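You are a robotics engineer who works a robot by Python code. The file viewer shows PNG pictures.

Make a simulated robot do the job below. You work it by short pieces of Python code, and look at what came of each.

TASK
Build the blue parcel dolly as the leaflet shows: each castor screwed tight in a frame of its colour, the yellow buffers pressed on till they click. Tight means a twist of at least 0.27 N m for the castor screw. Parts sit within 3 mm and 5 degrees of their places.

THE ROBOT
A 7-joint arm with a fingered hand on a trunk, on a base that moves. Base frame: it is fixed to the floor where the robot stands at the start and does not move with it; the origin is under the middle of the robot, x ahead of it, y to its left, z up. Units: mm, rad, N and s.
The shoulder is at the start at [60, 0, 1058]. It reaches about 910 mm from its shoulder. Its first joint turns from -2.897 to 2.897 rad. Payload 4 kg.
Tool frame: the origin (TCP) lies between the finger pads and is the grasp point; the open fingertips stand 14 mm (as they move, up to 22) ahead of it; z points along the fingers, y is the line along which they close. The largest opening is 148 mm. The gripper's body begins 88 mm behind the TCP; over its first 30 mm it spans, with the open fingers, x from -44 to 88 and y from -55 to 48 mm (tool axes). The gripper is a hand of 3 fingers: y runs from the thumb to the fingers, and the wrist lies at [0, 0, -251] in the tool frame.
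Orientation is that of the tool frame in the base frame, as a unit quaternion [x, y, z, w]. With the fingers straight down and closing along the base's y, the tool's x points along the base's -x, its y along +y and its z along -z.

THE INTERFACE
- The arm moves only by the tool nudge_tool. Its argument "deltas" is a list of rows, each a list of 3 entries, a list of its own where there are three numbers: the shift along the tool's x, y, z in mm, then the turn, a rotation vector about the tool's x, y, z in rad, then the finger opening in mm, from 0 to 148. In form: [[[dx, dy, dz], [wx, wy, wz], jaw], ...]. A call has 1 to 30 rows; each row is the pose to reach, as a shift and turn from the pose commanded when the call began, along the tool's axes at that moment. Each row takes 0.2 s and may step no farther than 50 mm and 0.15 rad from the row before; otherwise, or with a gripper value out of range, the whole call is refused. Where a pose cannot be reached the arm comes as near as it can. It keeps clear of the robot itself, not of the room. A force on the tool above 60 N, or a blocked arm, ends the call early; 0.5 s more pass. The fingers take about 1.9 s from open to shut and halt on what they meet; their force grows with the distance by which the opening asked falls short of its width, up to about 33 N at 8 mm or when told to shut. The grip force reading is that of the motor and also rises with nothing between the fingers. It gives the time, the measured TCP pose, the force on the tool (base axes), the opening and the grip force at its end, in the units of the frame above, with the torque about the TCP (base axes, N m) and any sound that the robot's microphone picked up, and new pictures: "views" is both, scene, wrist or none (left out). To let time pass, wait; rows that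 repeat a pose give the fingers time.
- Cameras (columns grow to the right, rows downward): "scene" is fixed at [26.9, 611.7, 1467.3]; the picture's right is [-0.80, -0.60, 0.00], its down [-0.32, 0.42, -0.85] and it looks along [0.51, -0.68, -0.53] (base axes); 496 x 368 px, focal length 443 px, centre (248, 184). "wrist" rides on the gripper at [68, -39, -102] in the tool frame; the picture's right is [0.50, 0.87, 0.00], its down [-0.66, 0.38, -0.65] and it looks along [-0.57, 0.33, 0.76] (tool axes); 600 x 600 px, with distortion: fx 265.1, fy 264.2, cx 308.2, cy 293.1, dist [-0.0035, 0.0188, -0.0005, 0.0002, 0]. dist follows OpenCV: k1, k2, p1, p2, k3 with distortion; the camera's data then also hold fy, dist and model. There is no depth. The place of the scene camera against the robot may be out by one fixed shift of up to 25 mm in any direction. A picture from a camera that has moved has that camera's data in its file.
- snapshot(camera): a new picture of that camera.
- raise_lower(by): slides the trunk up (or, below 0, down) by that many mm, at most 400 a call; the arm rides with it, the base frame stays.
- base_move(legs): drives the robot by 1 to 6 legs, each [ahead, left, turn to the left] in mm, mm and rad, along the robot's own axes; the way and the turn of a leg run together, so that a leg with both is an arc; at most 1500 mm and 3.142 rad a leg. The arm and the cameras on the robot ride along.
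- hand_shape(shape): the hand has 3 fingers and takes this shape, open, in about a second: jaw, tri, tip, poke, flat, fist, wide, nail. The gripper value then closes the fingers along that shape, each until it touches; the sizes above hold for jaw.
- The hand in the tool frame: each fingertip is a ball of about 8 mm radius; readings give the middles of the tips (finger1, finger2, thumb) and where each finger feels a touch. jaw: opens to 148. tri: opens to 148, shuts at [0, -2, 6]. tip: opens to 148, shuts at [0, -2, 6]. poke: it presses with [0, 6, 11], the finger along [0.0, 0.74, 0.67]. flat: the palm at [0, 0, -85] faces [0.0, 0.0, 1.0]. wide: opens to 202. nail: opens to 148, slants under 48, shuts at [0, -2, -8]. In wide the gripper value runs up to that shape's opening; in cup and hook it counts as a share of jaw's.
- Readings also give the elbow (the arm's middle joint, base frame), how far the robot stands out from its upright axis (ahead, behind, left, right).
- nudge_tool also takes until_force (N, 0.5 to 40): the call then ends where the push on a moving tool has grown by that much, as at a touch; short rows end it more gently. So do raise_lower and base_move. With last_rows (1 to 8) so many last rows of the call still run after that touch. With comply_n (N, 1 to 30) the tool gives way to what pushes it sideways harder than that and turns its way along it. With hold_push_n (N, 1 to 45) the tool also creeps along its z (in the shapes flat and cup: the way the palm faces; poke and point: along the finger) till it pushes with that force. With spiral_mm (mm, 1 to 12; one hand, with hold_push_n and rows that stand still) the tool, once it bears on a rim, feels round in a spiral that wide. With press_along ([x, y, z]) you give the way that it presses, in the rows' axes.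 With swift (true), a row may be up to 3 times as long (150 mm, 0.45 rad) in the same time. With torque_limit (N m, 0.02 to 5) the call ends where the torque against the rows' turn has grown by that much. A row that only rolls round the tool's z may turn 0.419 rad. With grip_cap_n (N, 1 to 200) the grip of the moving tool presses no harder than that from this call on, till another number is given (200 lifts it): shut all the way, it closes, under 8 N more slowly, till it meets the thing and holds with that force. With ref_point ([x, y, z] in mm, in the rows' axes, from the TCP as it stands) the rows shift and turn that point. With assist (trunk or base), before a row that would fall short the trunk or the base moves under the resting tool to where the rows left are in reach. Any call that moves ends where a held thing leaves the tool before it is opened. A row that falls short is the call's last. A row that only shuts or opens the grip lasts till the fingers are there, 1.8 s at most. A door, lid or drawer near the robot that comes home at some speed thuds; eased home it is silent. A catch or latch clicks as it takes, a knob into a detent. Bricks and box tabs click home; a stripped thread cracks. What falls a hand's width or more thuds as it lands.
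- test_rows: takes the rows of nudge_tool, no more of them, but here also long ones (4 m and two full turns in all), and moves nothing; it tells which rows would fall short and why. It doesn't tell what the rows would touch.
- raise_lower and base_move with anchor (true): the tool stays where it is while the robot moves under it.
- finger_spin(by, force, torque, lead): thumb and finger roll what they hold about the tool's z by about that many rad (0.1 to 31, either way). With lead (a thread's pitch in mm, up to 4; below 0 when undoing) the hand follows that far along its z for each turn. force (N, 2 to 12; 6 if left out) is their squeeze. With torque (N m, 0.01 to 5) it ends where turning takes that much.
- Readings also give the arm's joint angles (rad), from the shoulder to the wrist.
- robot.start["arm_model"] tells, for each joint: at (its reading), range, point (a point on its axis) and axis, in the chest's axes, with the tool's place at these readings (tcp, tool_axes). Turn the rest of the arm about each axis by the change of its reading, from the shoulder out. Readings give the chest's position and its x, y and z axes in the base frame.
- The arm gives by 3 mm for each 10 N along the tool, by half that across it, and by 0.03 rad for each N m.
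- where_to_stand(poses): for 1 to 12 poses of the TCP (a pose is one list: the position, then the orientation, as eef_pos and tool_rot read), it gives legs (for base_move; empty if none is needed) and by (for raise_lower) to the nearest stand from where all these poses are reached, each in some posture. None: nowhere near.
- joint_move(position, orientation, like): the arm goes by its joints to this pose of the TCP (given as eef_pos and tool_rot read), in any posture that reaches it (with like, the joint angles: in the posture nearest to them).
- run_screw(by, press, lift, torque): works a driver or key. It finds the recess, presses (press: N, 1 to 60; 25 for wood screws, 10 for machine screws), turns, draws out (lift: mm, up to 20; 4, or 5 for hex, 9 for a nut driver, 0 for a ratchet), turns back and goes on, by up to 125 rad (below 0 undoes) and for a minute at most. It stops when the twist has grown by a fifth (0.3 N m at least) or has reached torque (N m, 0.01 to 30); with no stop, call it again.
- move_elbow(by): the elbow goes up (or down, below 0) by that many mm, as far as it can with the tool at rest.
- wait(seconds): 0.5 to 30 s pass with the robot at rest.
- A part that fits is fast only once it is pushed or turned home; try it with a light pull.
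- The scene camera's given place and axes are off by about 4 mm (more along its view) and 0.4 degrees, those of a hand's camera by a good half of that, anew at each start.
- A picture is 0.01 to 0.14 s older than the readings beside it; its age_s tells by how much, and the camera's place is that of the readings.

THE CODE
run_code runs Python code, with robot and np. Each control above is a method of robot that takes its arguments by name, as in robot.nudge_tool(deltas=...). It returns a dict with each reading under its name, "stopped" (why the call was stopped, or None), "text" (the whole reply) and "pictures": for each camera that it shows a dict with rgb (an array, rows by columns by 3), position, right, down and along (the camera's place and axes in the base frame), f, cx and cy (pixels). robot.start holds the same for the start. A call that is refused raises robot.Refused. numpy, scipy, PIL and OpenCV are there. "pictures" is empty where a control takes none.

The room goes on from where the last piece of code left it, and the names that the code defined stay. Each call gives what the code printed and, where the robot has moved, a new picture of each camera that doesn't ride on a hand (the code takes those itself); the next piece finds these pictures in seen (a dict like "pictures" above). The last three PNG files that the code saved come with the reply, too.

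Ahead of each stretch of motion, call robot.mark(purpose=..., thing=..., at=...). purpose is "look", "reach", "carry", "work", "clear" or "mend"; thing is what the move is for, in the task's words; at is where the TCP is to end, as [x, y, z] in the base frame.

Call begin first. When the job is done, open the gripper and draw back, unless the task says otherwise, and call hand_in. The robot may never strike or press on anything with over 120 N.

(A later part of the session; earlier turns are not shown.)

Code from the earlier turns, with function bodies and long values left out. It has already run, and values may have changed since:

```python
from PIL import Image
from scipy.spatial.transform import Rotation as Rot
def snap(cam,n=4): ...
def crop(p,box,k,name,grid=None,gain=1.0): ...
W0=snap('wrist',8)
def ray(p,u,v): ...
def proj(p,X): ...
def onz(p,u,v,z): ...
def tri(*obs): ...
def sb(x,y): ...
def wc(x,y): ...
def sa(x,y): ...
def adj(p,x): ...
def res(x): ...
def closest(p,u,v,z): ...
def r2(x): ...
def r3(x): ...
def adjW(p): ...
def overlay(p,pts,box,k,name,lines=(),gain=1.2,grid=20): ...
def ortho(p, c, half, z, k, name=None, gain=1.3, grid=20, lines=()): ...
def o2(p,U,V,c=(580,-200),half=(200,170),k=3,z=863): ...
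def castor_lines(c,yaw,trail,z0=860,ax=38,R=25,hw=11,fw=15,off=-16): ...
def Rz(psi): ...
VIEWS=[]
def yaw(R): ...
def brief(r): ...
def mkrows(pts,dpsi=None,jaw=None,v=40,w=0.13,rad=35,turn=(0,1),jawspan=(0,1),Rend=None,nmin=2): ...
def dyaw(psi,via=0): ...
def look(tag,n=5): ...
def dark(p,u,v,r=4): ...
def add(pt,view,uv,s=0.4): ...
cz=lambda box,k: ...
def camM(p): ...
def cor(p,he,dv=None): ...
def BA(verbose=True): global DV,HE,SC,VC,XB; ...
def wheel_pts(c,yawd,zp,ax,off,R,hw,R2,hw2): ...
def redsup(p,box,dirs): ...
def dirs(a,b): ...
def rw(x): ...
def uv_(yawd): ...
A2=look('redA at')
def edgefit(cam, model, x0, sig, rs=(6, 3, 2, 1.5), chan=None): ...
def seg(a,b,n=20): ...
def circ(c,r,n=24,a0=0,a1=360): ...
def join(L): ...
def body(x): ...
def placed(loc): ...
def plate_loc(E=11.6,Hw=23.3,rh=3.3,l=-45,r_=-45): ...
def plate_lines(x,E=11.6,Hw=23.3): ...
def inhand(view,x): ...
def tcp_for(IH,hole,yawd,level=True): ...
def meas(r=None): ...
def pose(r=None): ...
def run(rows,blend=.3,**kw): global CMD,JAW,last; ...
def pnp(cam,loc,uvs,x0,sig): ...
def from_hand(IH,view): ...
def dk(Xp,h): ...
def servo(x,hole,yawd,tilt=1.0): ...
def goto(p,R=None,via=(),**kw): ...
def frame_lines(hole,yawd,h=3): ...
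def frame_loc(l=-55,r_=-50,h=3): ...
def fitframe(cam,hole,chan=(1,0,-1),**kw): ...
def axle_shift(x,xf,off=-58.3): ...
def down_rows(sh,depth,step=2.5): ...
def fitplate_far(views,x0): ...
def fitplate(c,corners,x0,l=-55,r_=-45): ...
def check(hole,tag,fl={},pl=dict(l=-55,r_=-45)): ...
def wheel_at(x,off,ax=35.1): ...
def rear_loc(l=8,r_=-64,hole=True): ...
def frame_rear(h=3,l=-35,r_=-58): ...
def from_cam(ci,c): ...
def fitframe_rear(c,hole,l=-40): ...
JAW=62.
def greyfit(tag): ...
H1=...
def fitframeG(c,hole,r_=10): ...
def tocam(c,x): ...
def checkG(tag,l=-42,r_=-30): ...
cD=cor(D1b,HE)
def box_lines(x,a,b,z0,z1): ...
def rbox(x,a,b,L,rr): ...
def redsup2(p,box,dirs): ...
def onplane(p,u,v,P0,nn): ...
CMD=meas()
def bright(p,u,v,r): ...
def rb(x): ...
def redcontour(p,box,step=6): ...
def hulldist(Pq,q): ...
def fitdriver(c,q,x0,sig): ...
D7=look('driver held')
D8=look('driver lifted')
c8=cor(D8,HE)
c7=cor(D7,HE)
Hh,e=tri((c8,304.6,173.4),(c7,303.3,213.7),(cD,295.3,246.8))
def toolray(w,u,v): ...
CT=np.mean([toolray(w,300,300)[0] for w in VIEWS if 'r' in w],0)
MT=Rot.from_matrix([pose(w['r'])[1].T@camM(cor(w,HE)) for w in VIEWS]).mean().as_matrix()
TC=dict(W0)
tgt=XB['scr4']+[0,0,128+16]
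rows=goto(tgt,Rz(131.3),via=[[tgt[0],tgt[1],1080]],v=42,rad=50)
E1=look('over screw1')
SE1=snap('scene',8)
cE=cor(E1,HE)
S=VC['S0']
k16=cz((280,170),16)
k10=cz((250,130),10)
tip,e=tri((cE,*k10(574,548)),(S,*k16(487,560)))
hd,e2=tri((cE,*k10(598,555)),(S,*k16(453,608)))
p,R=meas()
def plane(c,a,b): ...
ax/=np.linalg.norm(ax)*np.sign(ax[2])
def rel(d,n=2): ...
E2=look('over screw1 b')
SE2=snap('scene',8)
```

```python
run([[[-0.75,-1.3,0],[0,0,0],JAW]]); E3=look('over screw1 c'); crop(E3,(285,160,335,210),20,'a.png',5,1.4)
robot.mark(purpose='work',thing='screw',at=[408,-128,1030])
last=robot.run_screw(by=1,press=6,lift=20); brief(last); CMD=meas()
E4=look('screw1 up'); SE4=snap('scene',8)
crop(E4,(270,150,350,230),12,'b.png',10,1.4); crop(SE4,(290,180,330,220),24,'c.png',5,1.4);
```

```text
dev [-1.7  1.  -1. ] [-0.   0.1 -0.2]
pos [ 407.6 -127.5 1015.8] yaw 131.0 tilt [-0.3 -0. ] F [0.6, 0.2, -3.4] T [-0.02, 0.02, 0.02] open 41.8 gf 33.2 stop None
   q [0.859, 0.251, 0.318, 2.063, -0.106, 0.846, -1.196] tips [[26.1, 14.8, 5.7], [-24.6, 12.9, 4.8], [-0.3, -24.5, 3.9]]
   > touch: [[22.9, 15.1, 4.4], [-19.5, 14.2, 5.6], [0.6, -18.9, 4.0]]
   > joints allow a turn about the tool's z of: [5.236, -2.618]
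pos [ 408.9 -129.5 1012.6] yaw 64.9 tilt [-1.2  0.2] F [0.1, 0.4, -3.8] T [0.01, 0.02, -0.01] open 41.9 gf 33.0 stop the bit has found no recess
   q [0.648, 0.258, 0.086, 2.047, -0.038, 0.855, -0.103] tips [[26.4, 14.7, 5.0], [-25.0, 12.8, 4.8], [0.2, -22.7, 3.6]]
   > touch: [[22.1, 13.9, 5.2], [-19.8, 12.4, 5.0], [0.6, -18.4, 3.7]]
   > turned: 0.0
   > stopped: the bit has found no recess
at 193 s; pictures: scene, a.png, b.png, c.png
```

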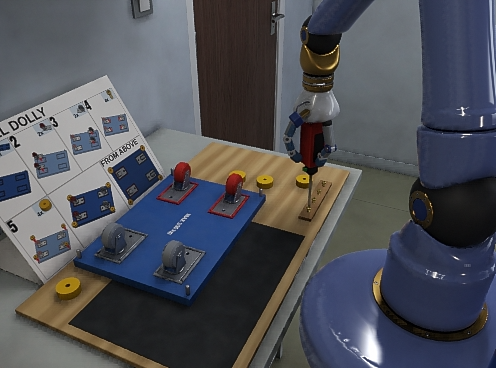

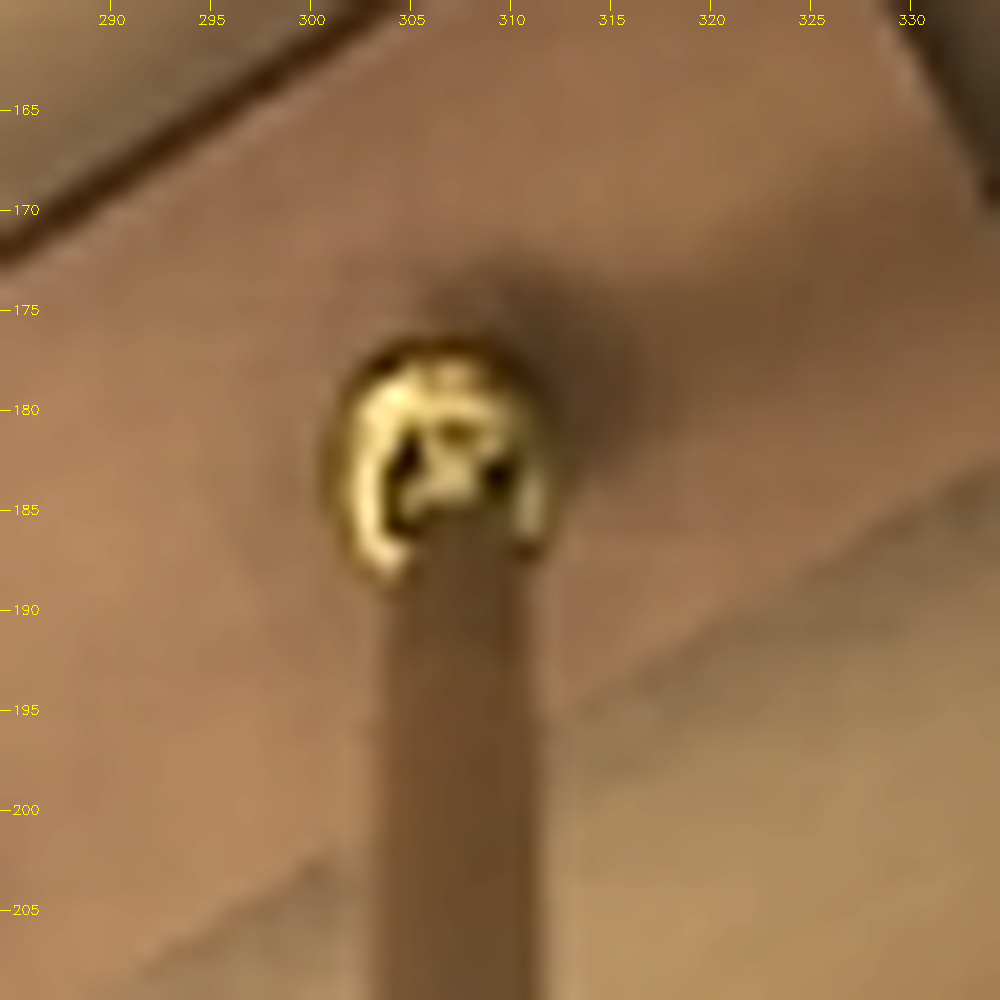

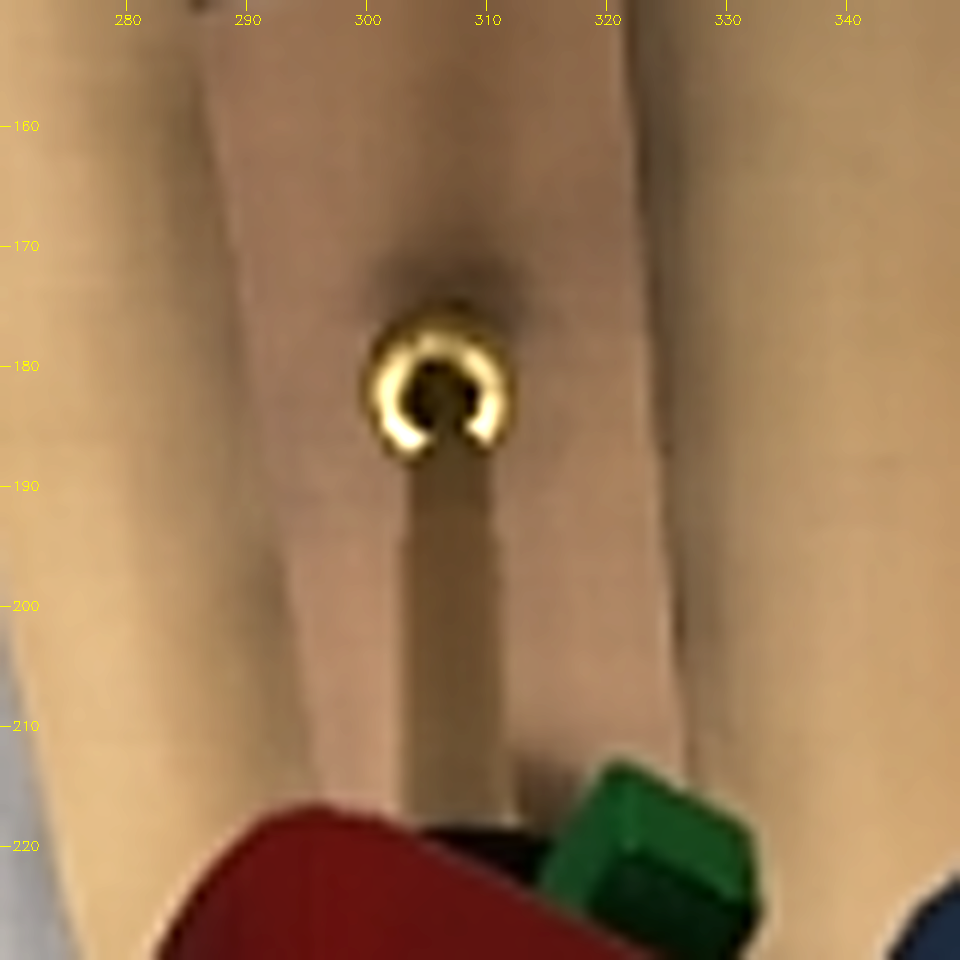

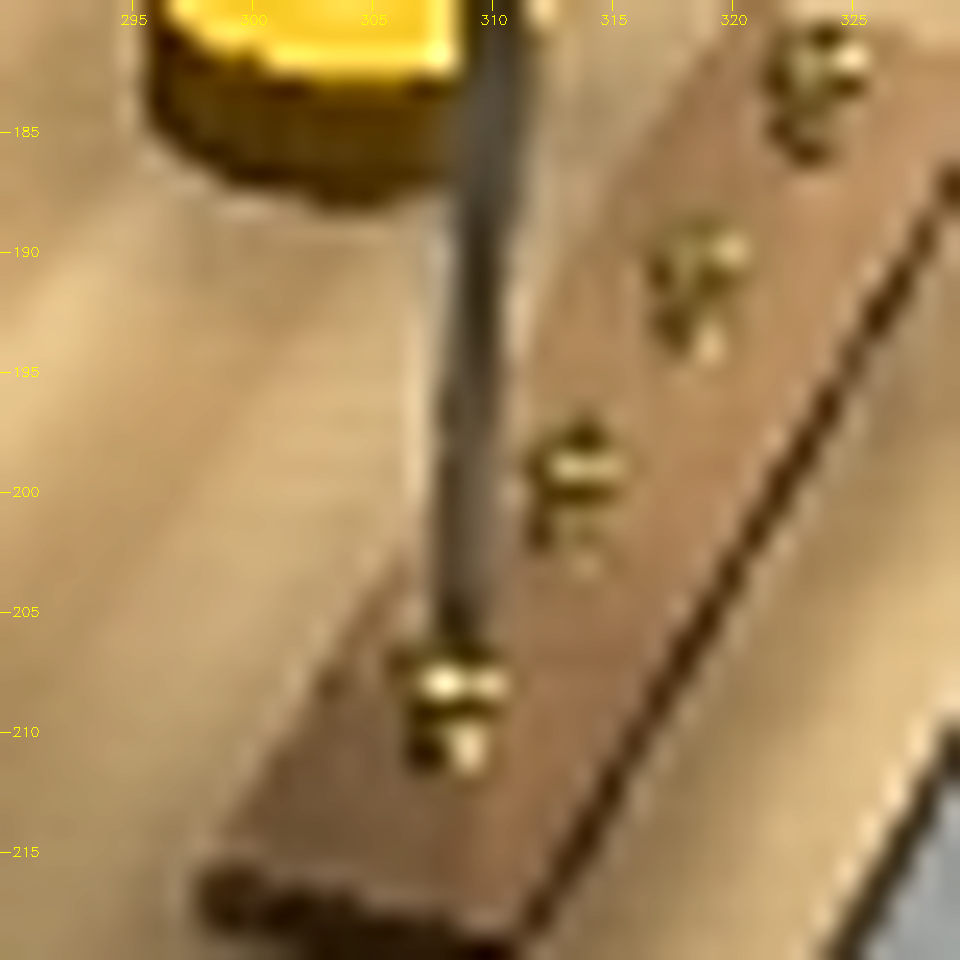

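```python
print(last['text'])
c=cor(E4,HE); p,R=meas()
print('head in tool',R.T@(onz(c,306.1,182.7,877.4)-p), 'base',onz(c,306.1,182.7,877.4))
def tile(ws,box,k,name,gain=1.4,grid=10):
    Image.fromarray(np.hstack([crop(w,box,k,'/tmp/t.png',grid,gain) for w in ws])).save(name)
tile([D8,E3,E4],(280,170,340,240),9,'a.png')
crop(E4,(200,100,420,320),5,'b.png',20,1.4)
tile([SE1,SE2,SE4],(298,170,322,216),20,'c.png',grid=5)
```

```text
clock: 193.3
eef_pos: [408.9, -129.5, 1012.6]
tool_rot: [0.844, 0.537, -0.008, -0.007]
wrist_force: [0.1, 0.4, -3.8]
wrist_torque: [0.01, 0.02, -0.01]
opening: 41.9
grasp_force: 33.0
shape: jaw
fingertips: [[26.4, 14.7, 5.0], [-25.0, 12.8, 4.8], [0.2, -22.7, 3.6]]
touch: [[22.1, 13.9, 5.2], [-19.8, 12.4, 5.0], [0.6, -18.4, 3.7]]
joint angles: [0.648, 0.258, 0.086, 2.047, -0.038, 0.855, -0.103]
elbow: [189.3, 8.7, 1452.2]
trunk travel left (down, up): [-572.0, 18.0]
robot x, y, heading: [31.2, 82.1, -0.002]
stands out: [442.0, 315.0, 320.0, 319.0]
chest position: [30.9, 78.7, 1137.6]
chest axes: [[1.0, -0.0015, -0.0002], [0.0015, 1.0, 0.0001], [0.0002, -0.0001, 1.0]]
turned: 0.0
stopped: the bit has found no recess
head in tool [  1.3  -0.2 135.2] base [ 406.5 -127.8  877.4]
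at 193 s; pictures: b.png, t.png, c.png
```

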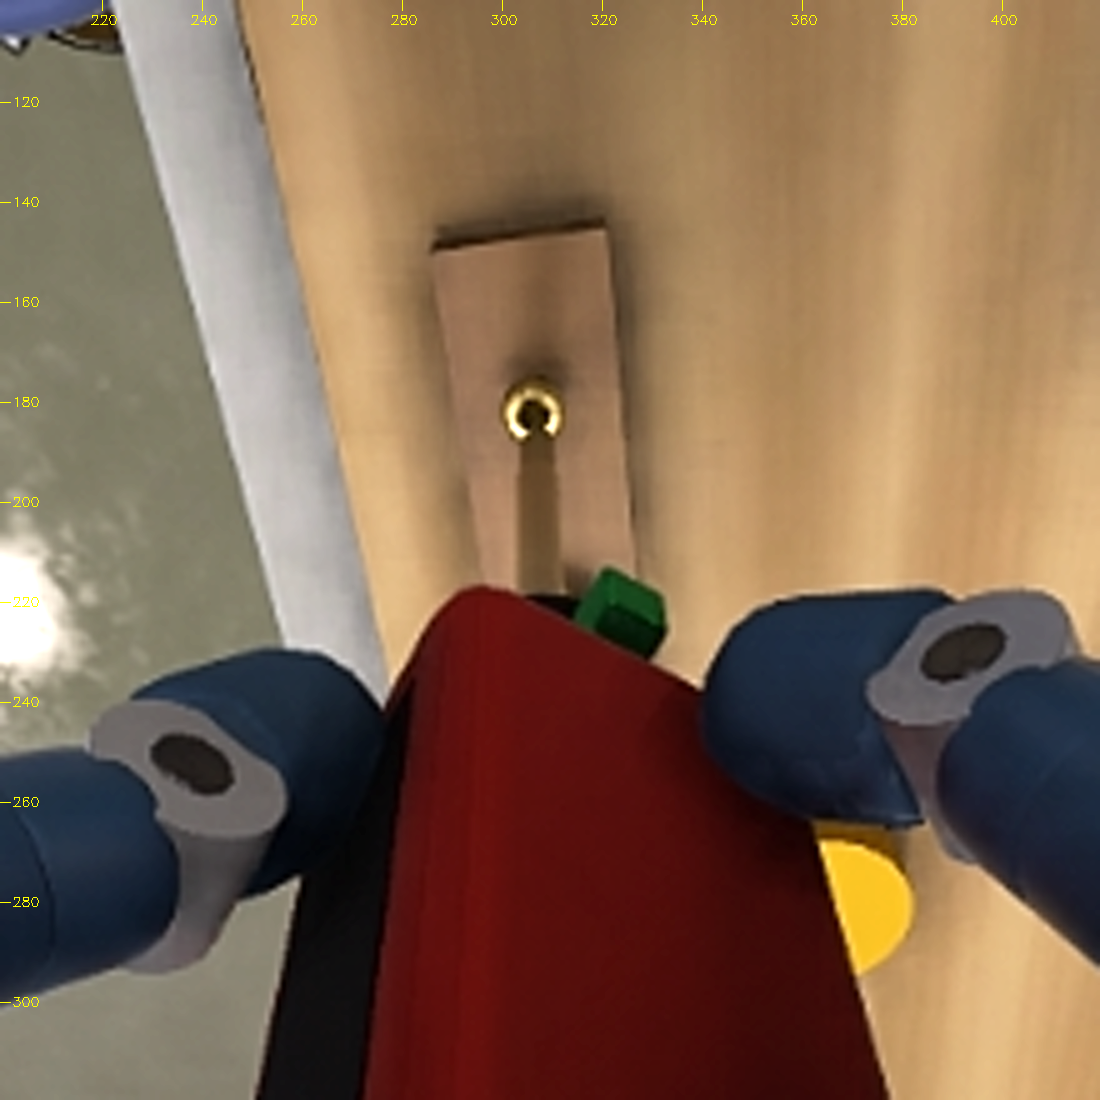

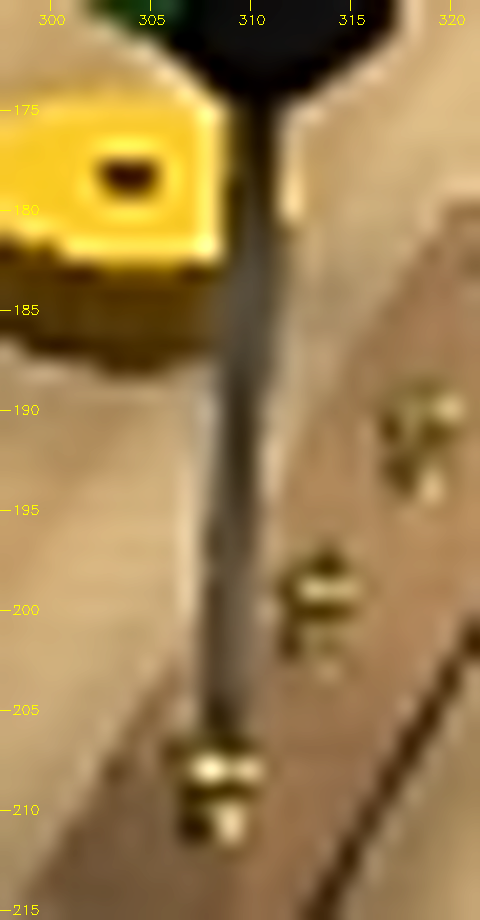

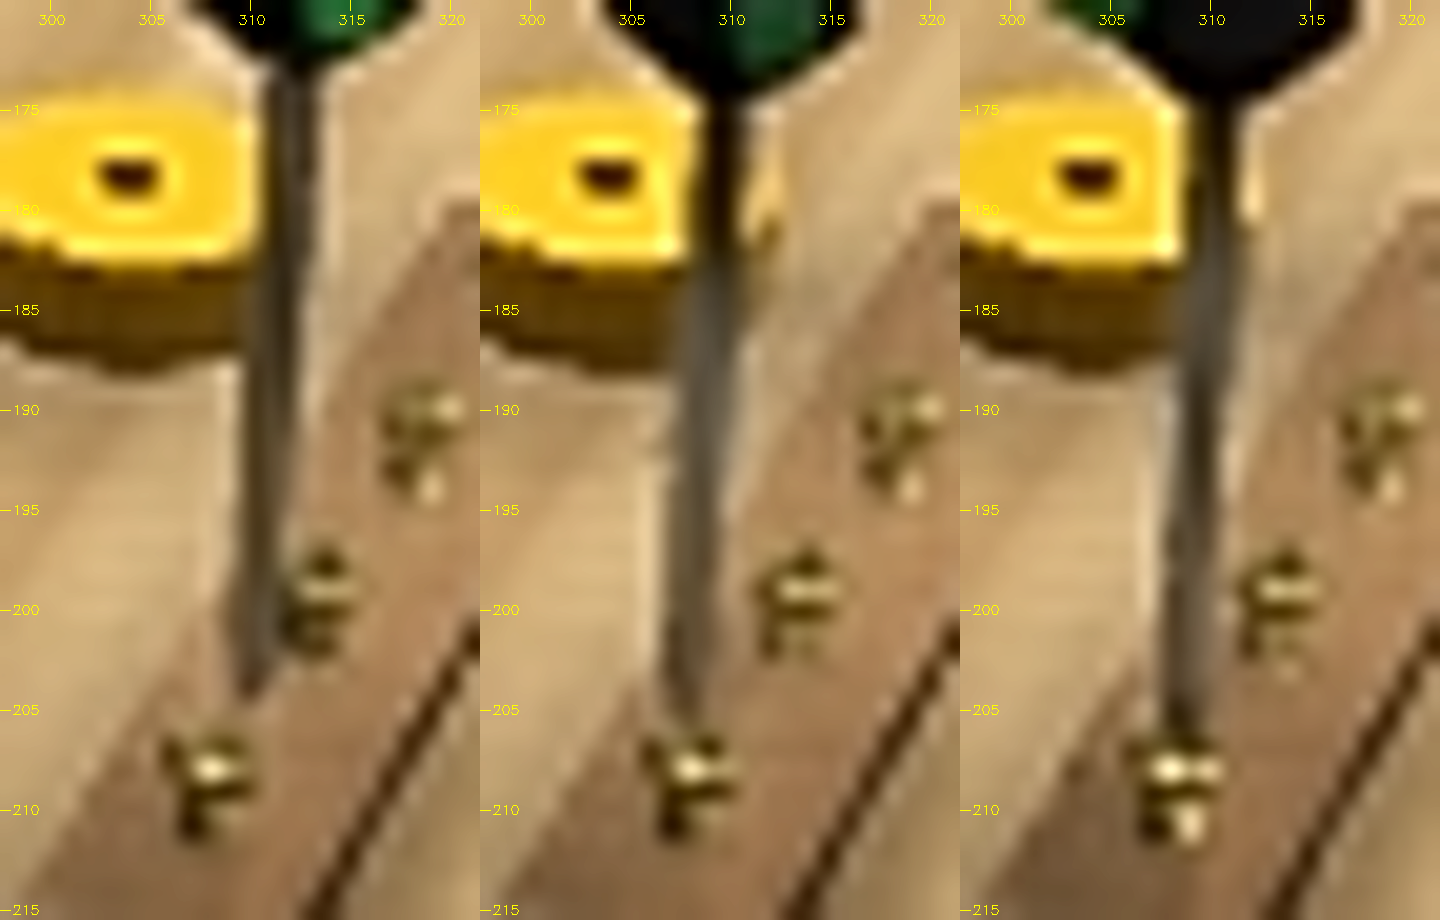

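```python
TIP=np.array([1.0,0.5,134.])
robot.mark(purpose='mend',thing='screw',at=[407,-128.5,1009])
p,R=CMD; tipw=p+R@TIP; Rn=Rz(yaw(R)); tgt=np.array([406.5,-127.8,tipw[2]])-Rn@TIP
rows=goto(tgt,Rn,nmin=2); run(rows)
F1=look('s1 centred')
run([[[0,0,0],[0,0,0],0]]*8,hold_push_n=6)
F2=look('s1 pressed'); SF2=snap('scene',8)
tile([E4,F1,F2],(280,135,330,225),9,'a.png'); tile([SE4,SF2],(298,170,322,216),20,'c.png',grid=5)
```

```text
dev [-0.1 -0.5  1.2] [ 0.  0. -0.]
pos [ 405.5 -129.  1013.8] yaw 64.9 tilt [0. 0.] F [-1.1, 0.0, -3.2] T [0.01, 0.01, -0.01] open 41.9 gf 33.2 stop None
   q [0.658, 0.237, 0.086, 2.075, -0.026, 0.829, -0.119] tips [[26.4, 14.7, 5.0], [-25.0, 12.8, 4.8], [0.2, -22.7, 3.6]]
   > touch: [[22.2, 13.7, 5.7], [-20.0, 13.4, 5.2], [0.0, -17.8, 3.8]]
   > joints allow a turn about the tool's z of: [3.316, -3.84]
pos [ 406.2 -128.8 1010.1] yaw 65.0 tilt [0.  0.2] F [-0.3, -0.3, 3.3] T [0.09, 0.0, -0.01] open 41.9 gf 32.6 stop None
   q [0.656, 0.246, 0.086, 2.079, -0.026, 0.82, -0.12] tips [[26.2, 13.0, 4.7], [-25.0, 12.8, 4.8], [0.2, -22.7, 3.6]]
   > mean force: [0.14, 0.13, 1.52]
   > touch: [[21.6, 13.6, 5.5], [-20.1, 12.9, 5.3], [-0.3, -17.7, 4.4]]
   > joints allow a turn about the tool's z of: [3.316, -3.84]
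at 197 s; pictures: scene, a.png, t.png, c.png
```

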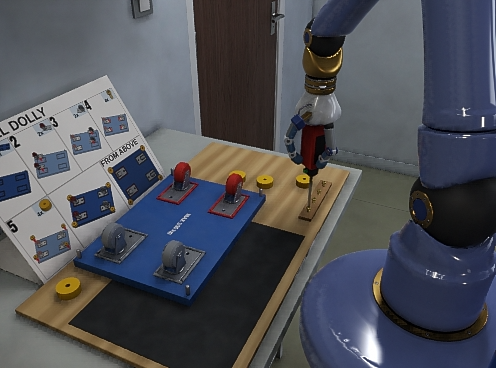

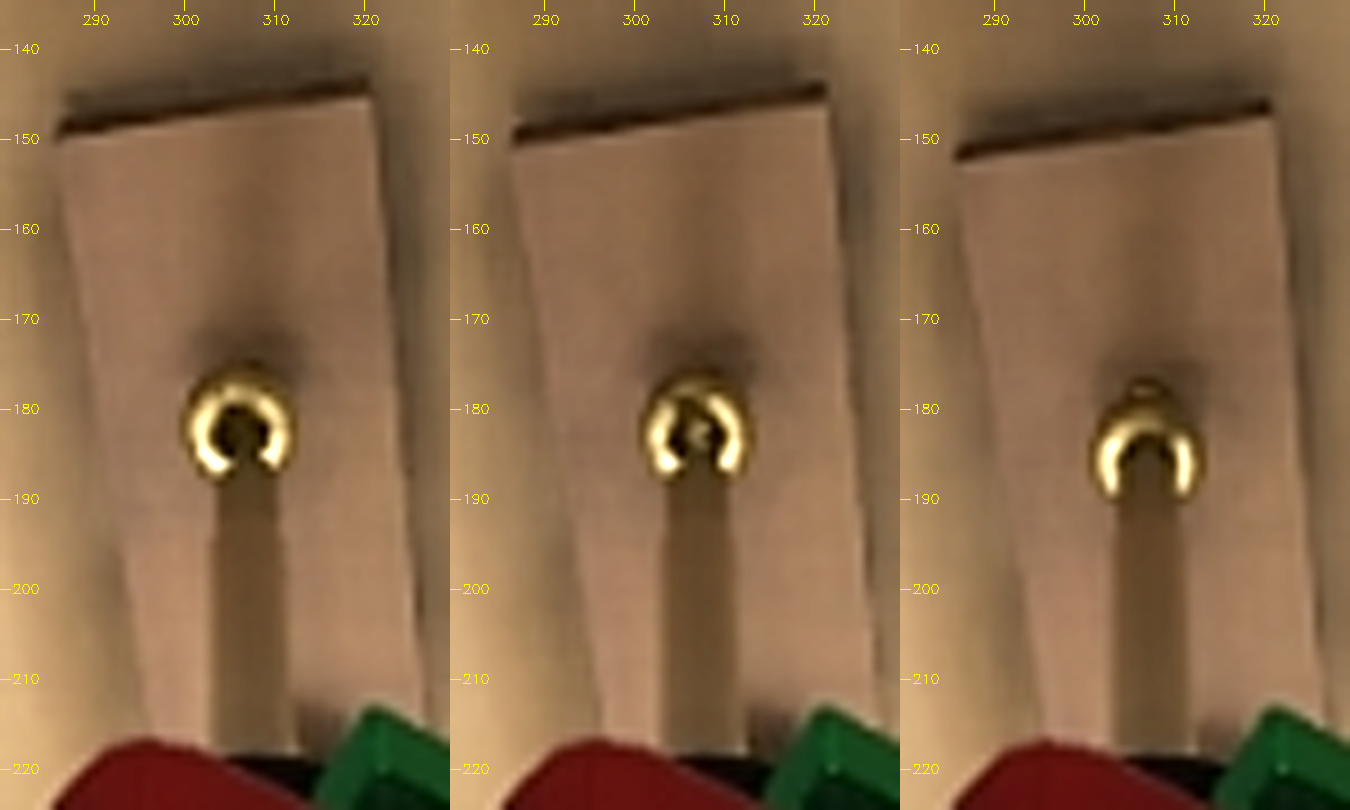

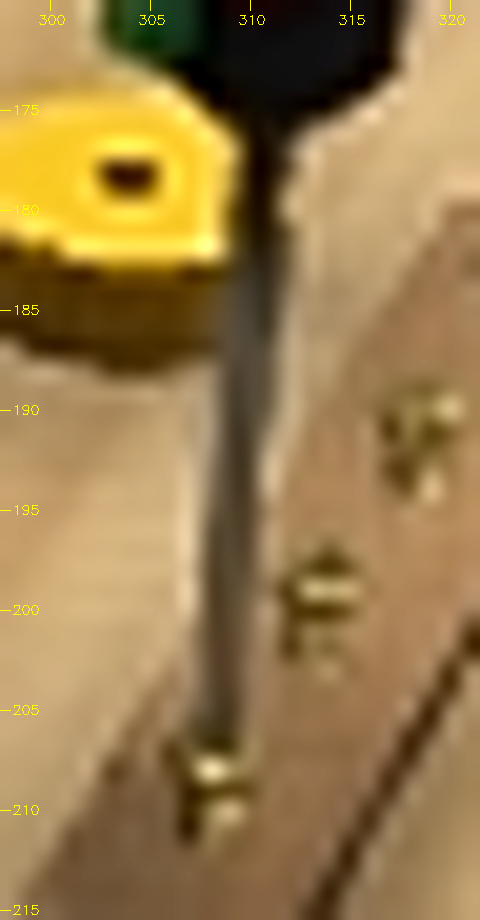

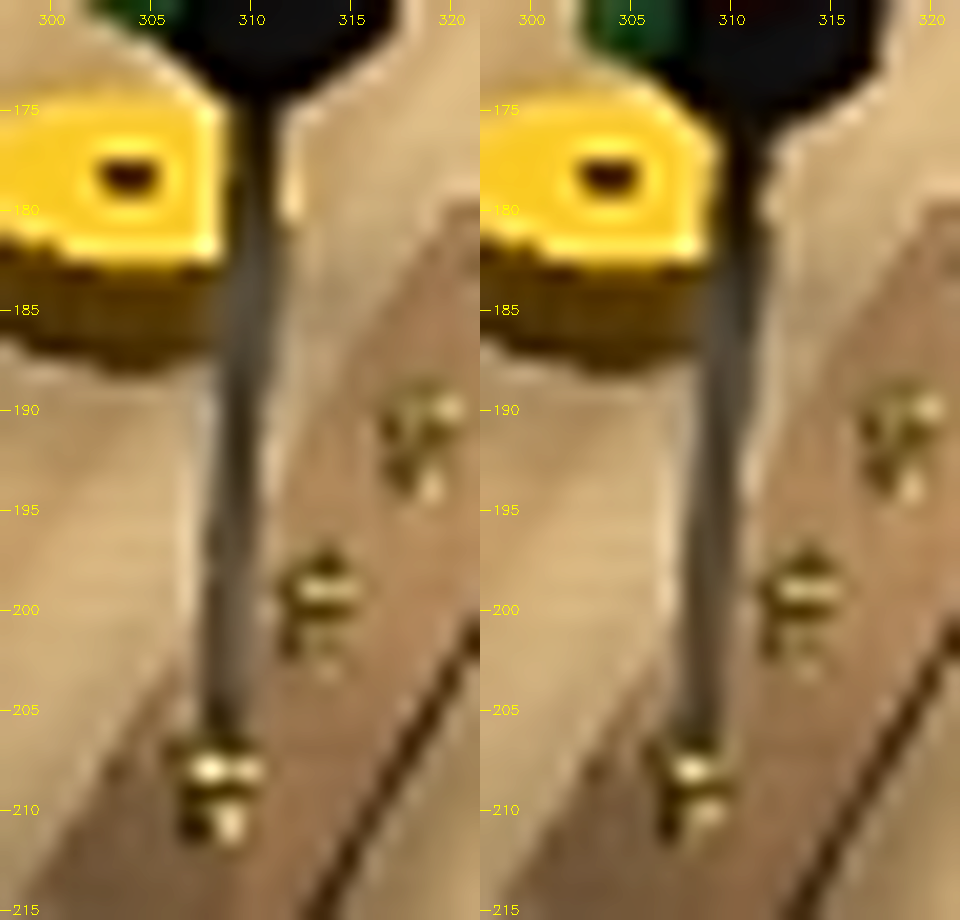

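```python
run([[[0,0,0],[0,0,-0.12*i],0] for i in range(1,14)],hold_push_n=6,ref_point=[1.0,0.5,134])
F3=look('s1 twisted'); SF3=snap('scene',8)
tile([F2,F3],(280,150,335,225),12,'a.png'); tile([SF2,SF3],(298,170,322,216),20,'c.png',grid=5)
```

```text
pos [ 406.  -128.8 1009.7] yaw 154.3 tilt [ 0.1 -0. ] F [0.2, 0.9, 3.9] T [-0.02, -0.01, 0.04] open 41.9 gf 33.3 stop None
   q [0.857, 0.257, 0.312, 2.077, -0.105, 0.82, -1.609] tips [[26.1, 13.7, 5.3], [-24.9, 12.4, 5.0], [0.2, -22.7, 3.6]]
   > touch: [[20.6, 13.6, 5.2], [-20.8, 11.6, 5.7], [0.3, -17.7, 4.3]]
   > joints allow a turn about the tool's z of: [4.887, -2.269]
at 203 s; pictures: scene, a.png, t.png, c.png
```

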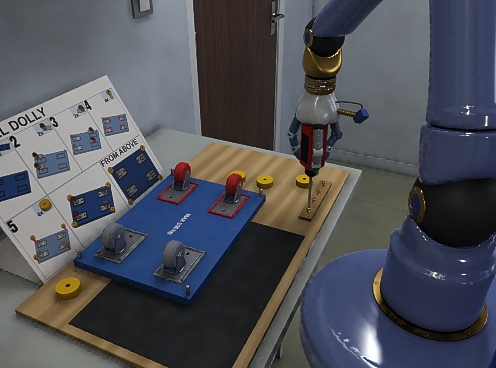

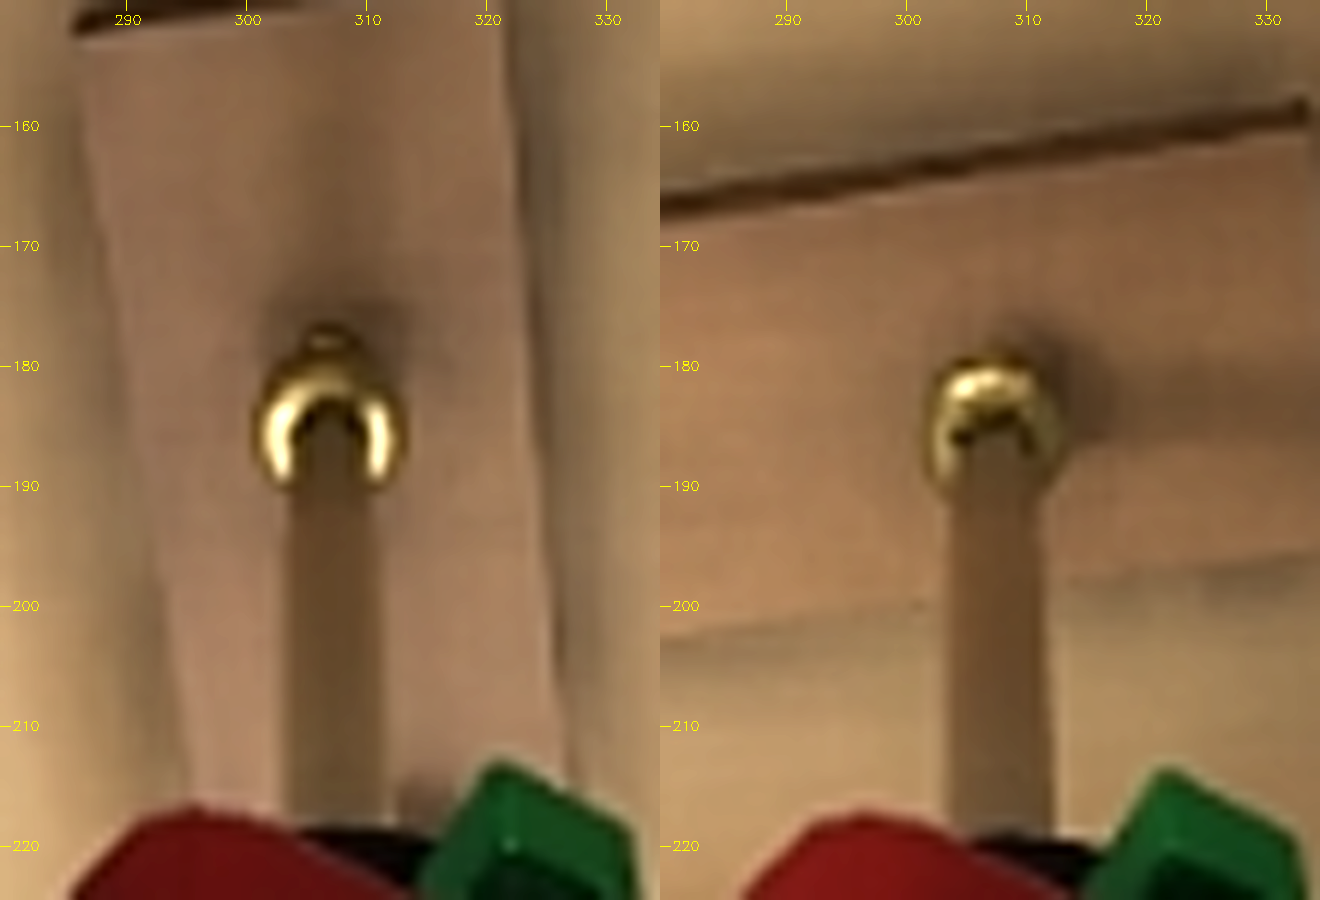

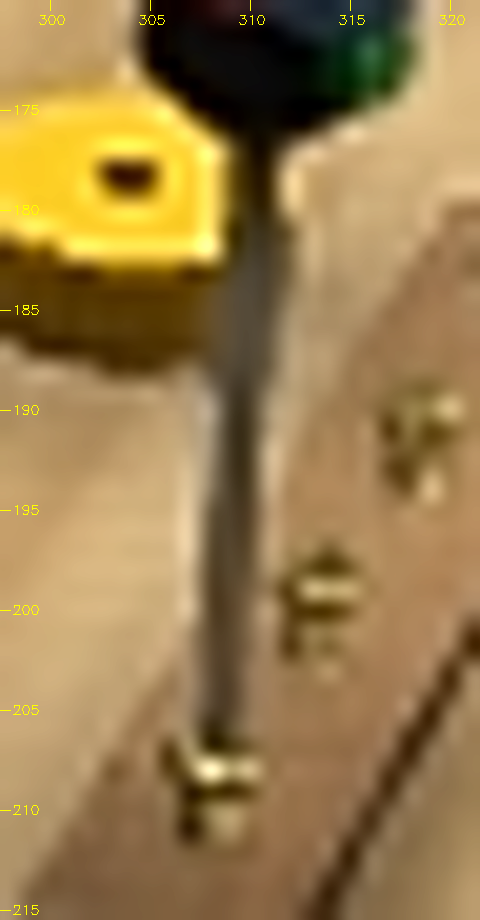

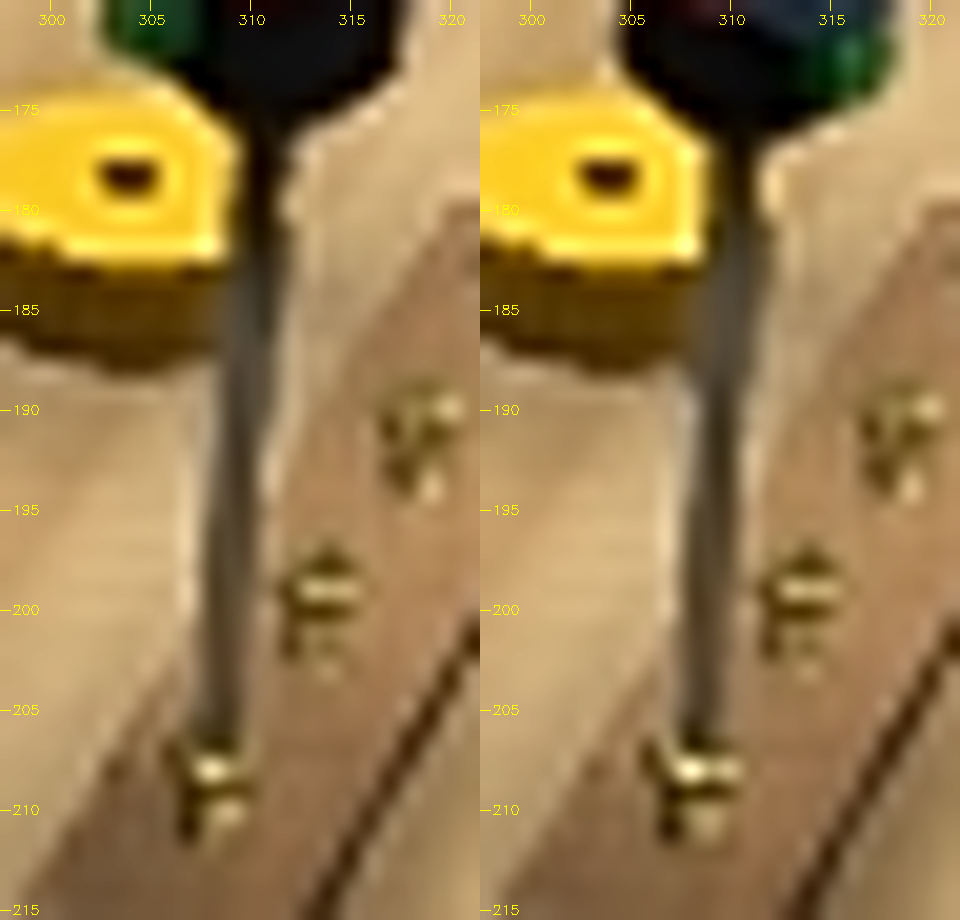

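```python
run(rel([0,0,7],3)); F4=look('s1 lift'); SF4=snap('scene',8)
tile([F3,F4],(280,150,335,225),12,'a.png'); tile([SF3,SF4],(298,170,322,216),20,'c.png',grid=5)
```

```text
dev [ 1.4  0.9 -1.4] [ 0.1 -0.1 -0.1]
pos [ 407.4 -127.9 1015.3] yaw 154.2 tilt [0.2 0.1] F [-0.6, 0.1, -2.7] T [-0.01, 0.02, 0.02] open 41.4 gf 32.5 stop None
   q [0.859, 0.244, 0.312, 2.073, -0.099, 0.834, -1.609] tips [[26.1, 13.7, 5.3], [-24.9, 12.4, 5.0], [0.2, -22.7, 3.6]]
   > touch: [[20.6, 14.0, 4.6], [-21.0, 11.8, 4.8], [-0.2, -17.8, 3.8]]
   > joints allow a turn about the tool's z of: [4.887, -2.269]
at 204 s; pictures: scene, a.png, t.png, c.png
```

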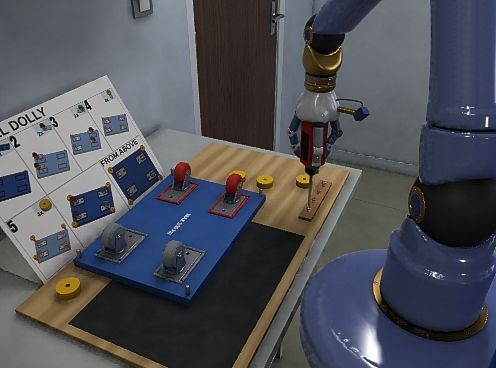

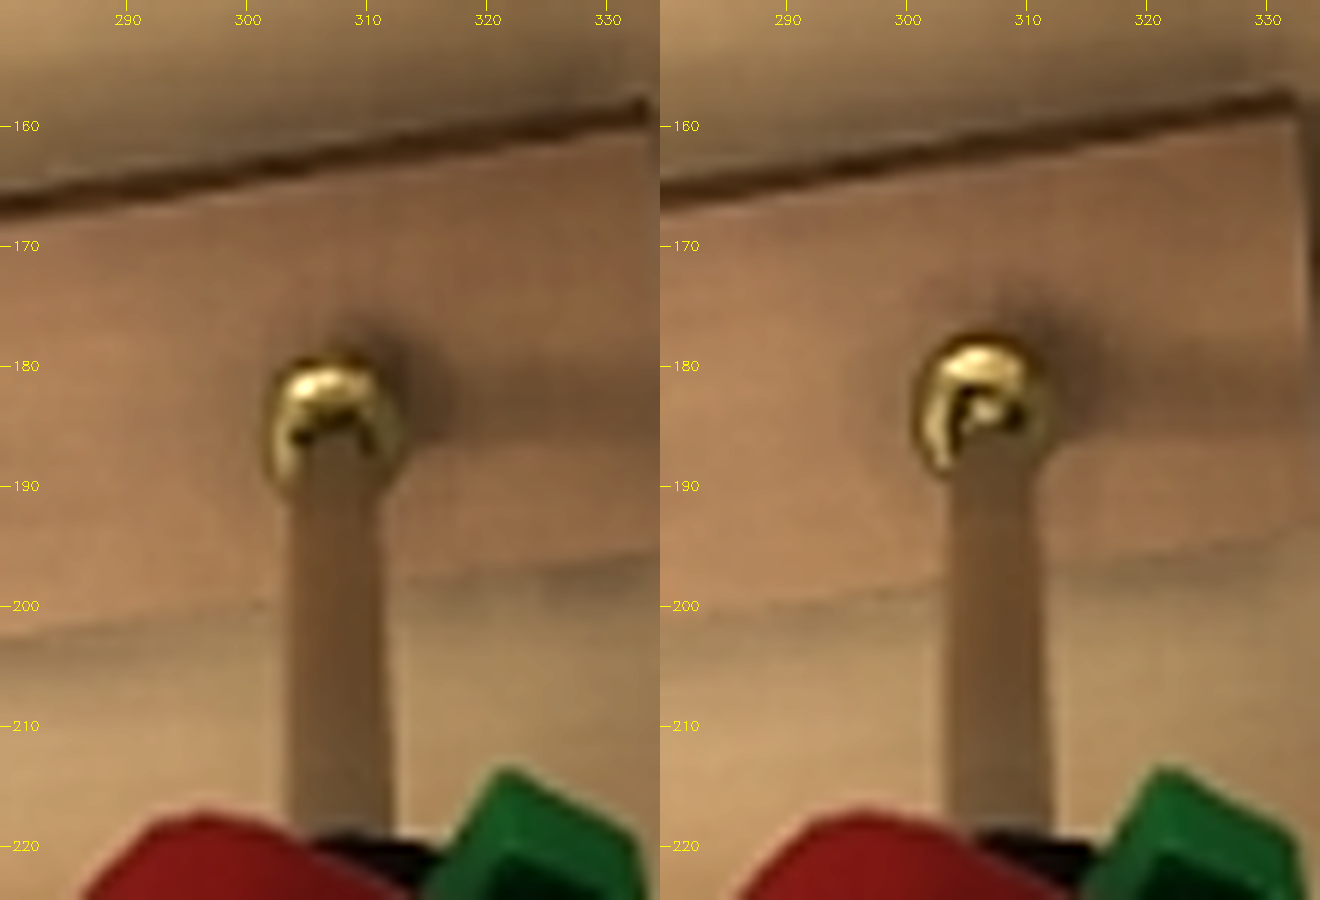

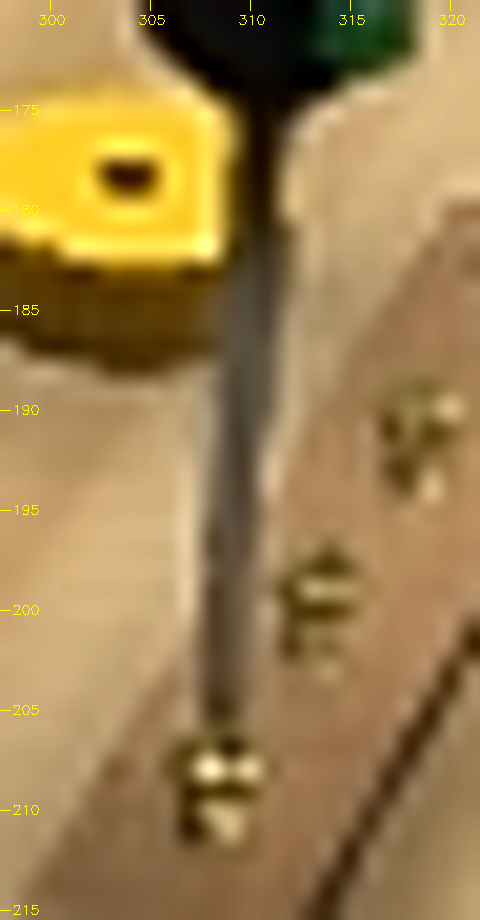

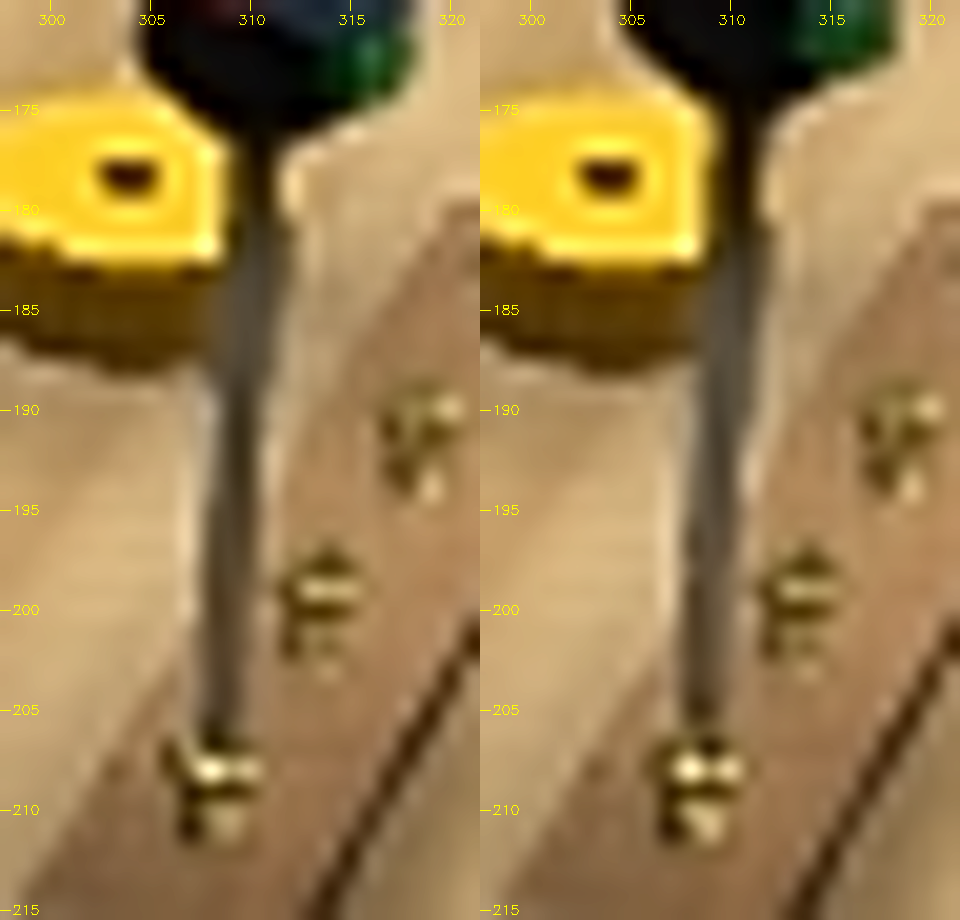

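```python
def tile(ws,box,k,name,gain=1.4,grid=10):
    Image.fromarray(np.hstack([crop(w,box,k,'/tmp/t.jpg',grid,gain) for w in ws])).save(name)
def width(w,v):
    im=np.sqrt(w['rgb'][v-1:v+2,295:320].astype(float)).mean(0); g=np.linalg.norm(np.diff(im,axis=0),axis=1); xs=295.5+np.arange(len(g))
    out=[]
    for lo,hi in((298,306),(307.6,315)):
        m=(xs>lo)&(xs<hi); j=np.argmax(g*m); ww=g[j-1:j+2]**2; out.append((ww*xs[j-1:j+2]).sum()/ww.sum())
    return np.round([(out[0]+out[1])/2,out[1]-out[0]],2)
for nm,w in dict(D8=D8,E1=E1,E2=E2,E3=E3,E4=E4,F1=F1,F2=F2,F3=F3,F4=F4).items(): print(nm,[width(w,v).tolist() for v in (191,197,203,209)])
tile([D8,E3,E4,F4],(296,174,318,222),16,'a.png',1.6,5)
Image.fromarray(np.hstack([crop(A2,(196,142,234,180),18,'/tmp/t.jpg',None,1.2),crop(H1,(494,72,532,110),18,'/tmp/t.jpg',None,1.2)])).save('b.png')
```

```text
D8 [[305.43, 9.82], [304.07, 7.19], [304.33, 8.25], [304.57, 9.05]]
E1 [[307.15, 7.08], [307.19, 8.1], [307.26, 8.4], [307.21, 8.69]]
E2 [[307.16, 7.12], [307.25, 8.2], [307.35, 8.32], [307.24, 8.68]]
E3 [[307.39, 7.11], [307.49, 8.25], [307.47, 8.19], [307.38, 8.58]]
E4 [[307.0, 6.96], [307.09, 8.13], [307.19, 8.18], [307.25, 8.36]]
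F1 [[307.01, 6.89], [307.12, 8.11], [307.21, 8.2], [307.23, 8.31]]
F2 [[307.03, 7.08], [307.2, 7.97], [307.32, 8.2], [307.34, 8.4]]
F3 [[307.55, 8.01], [307.59, 8.03], [307.59, 8.13], [307.75, 8.7]]
F4 [[307.14, 7.17], [307.42, 8.12], [307.44, 8.26], [307.53, 8.8]]
at 204 s; pictures: a.png, b.png
```

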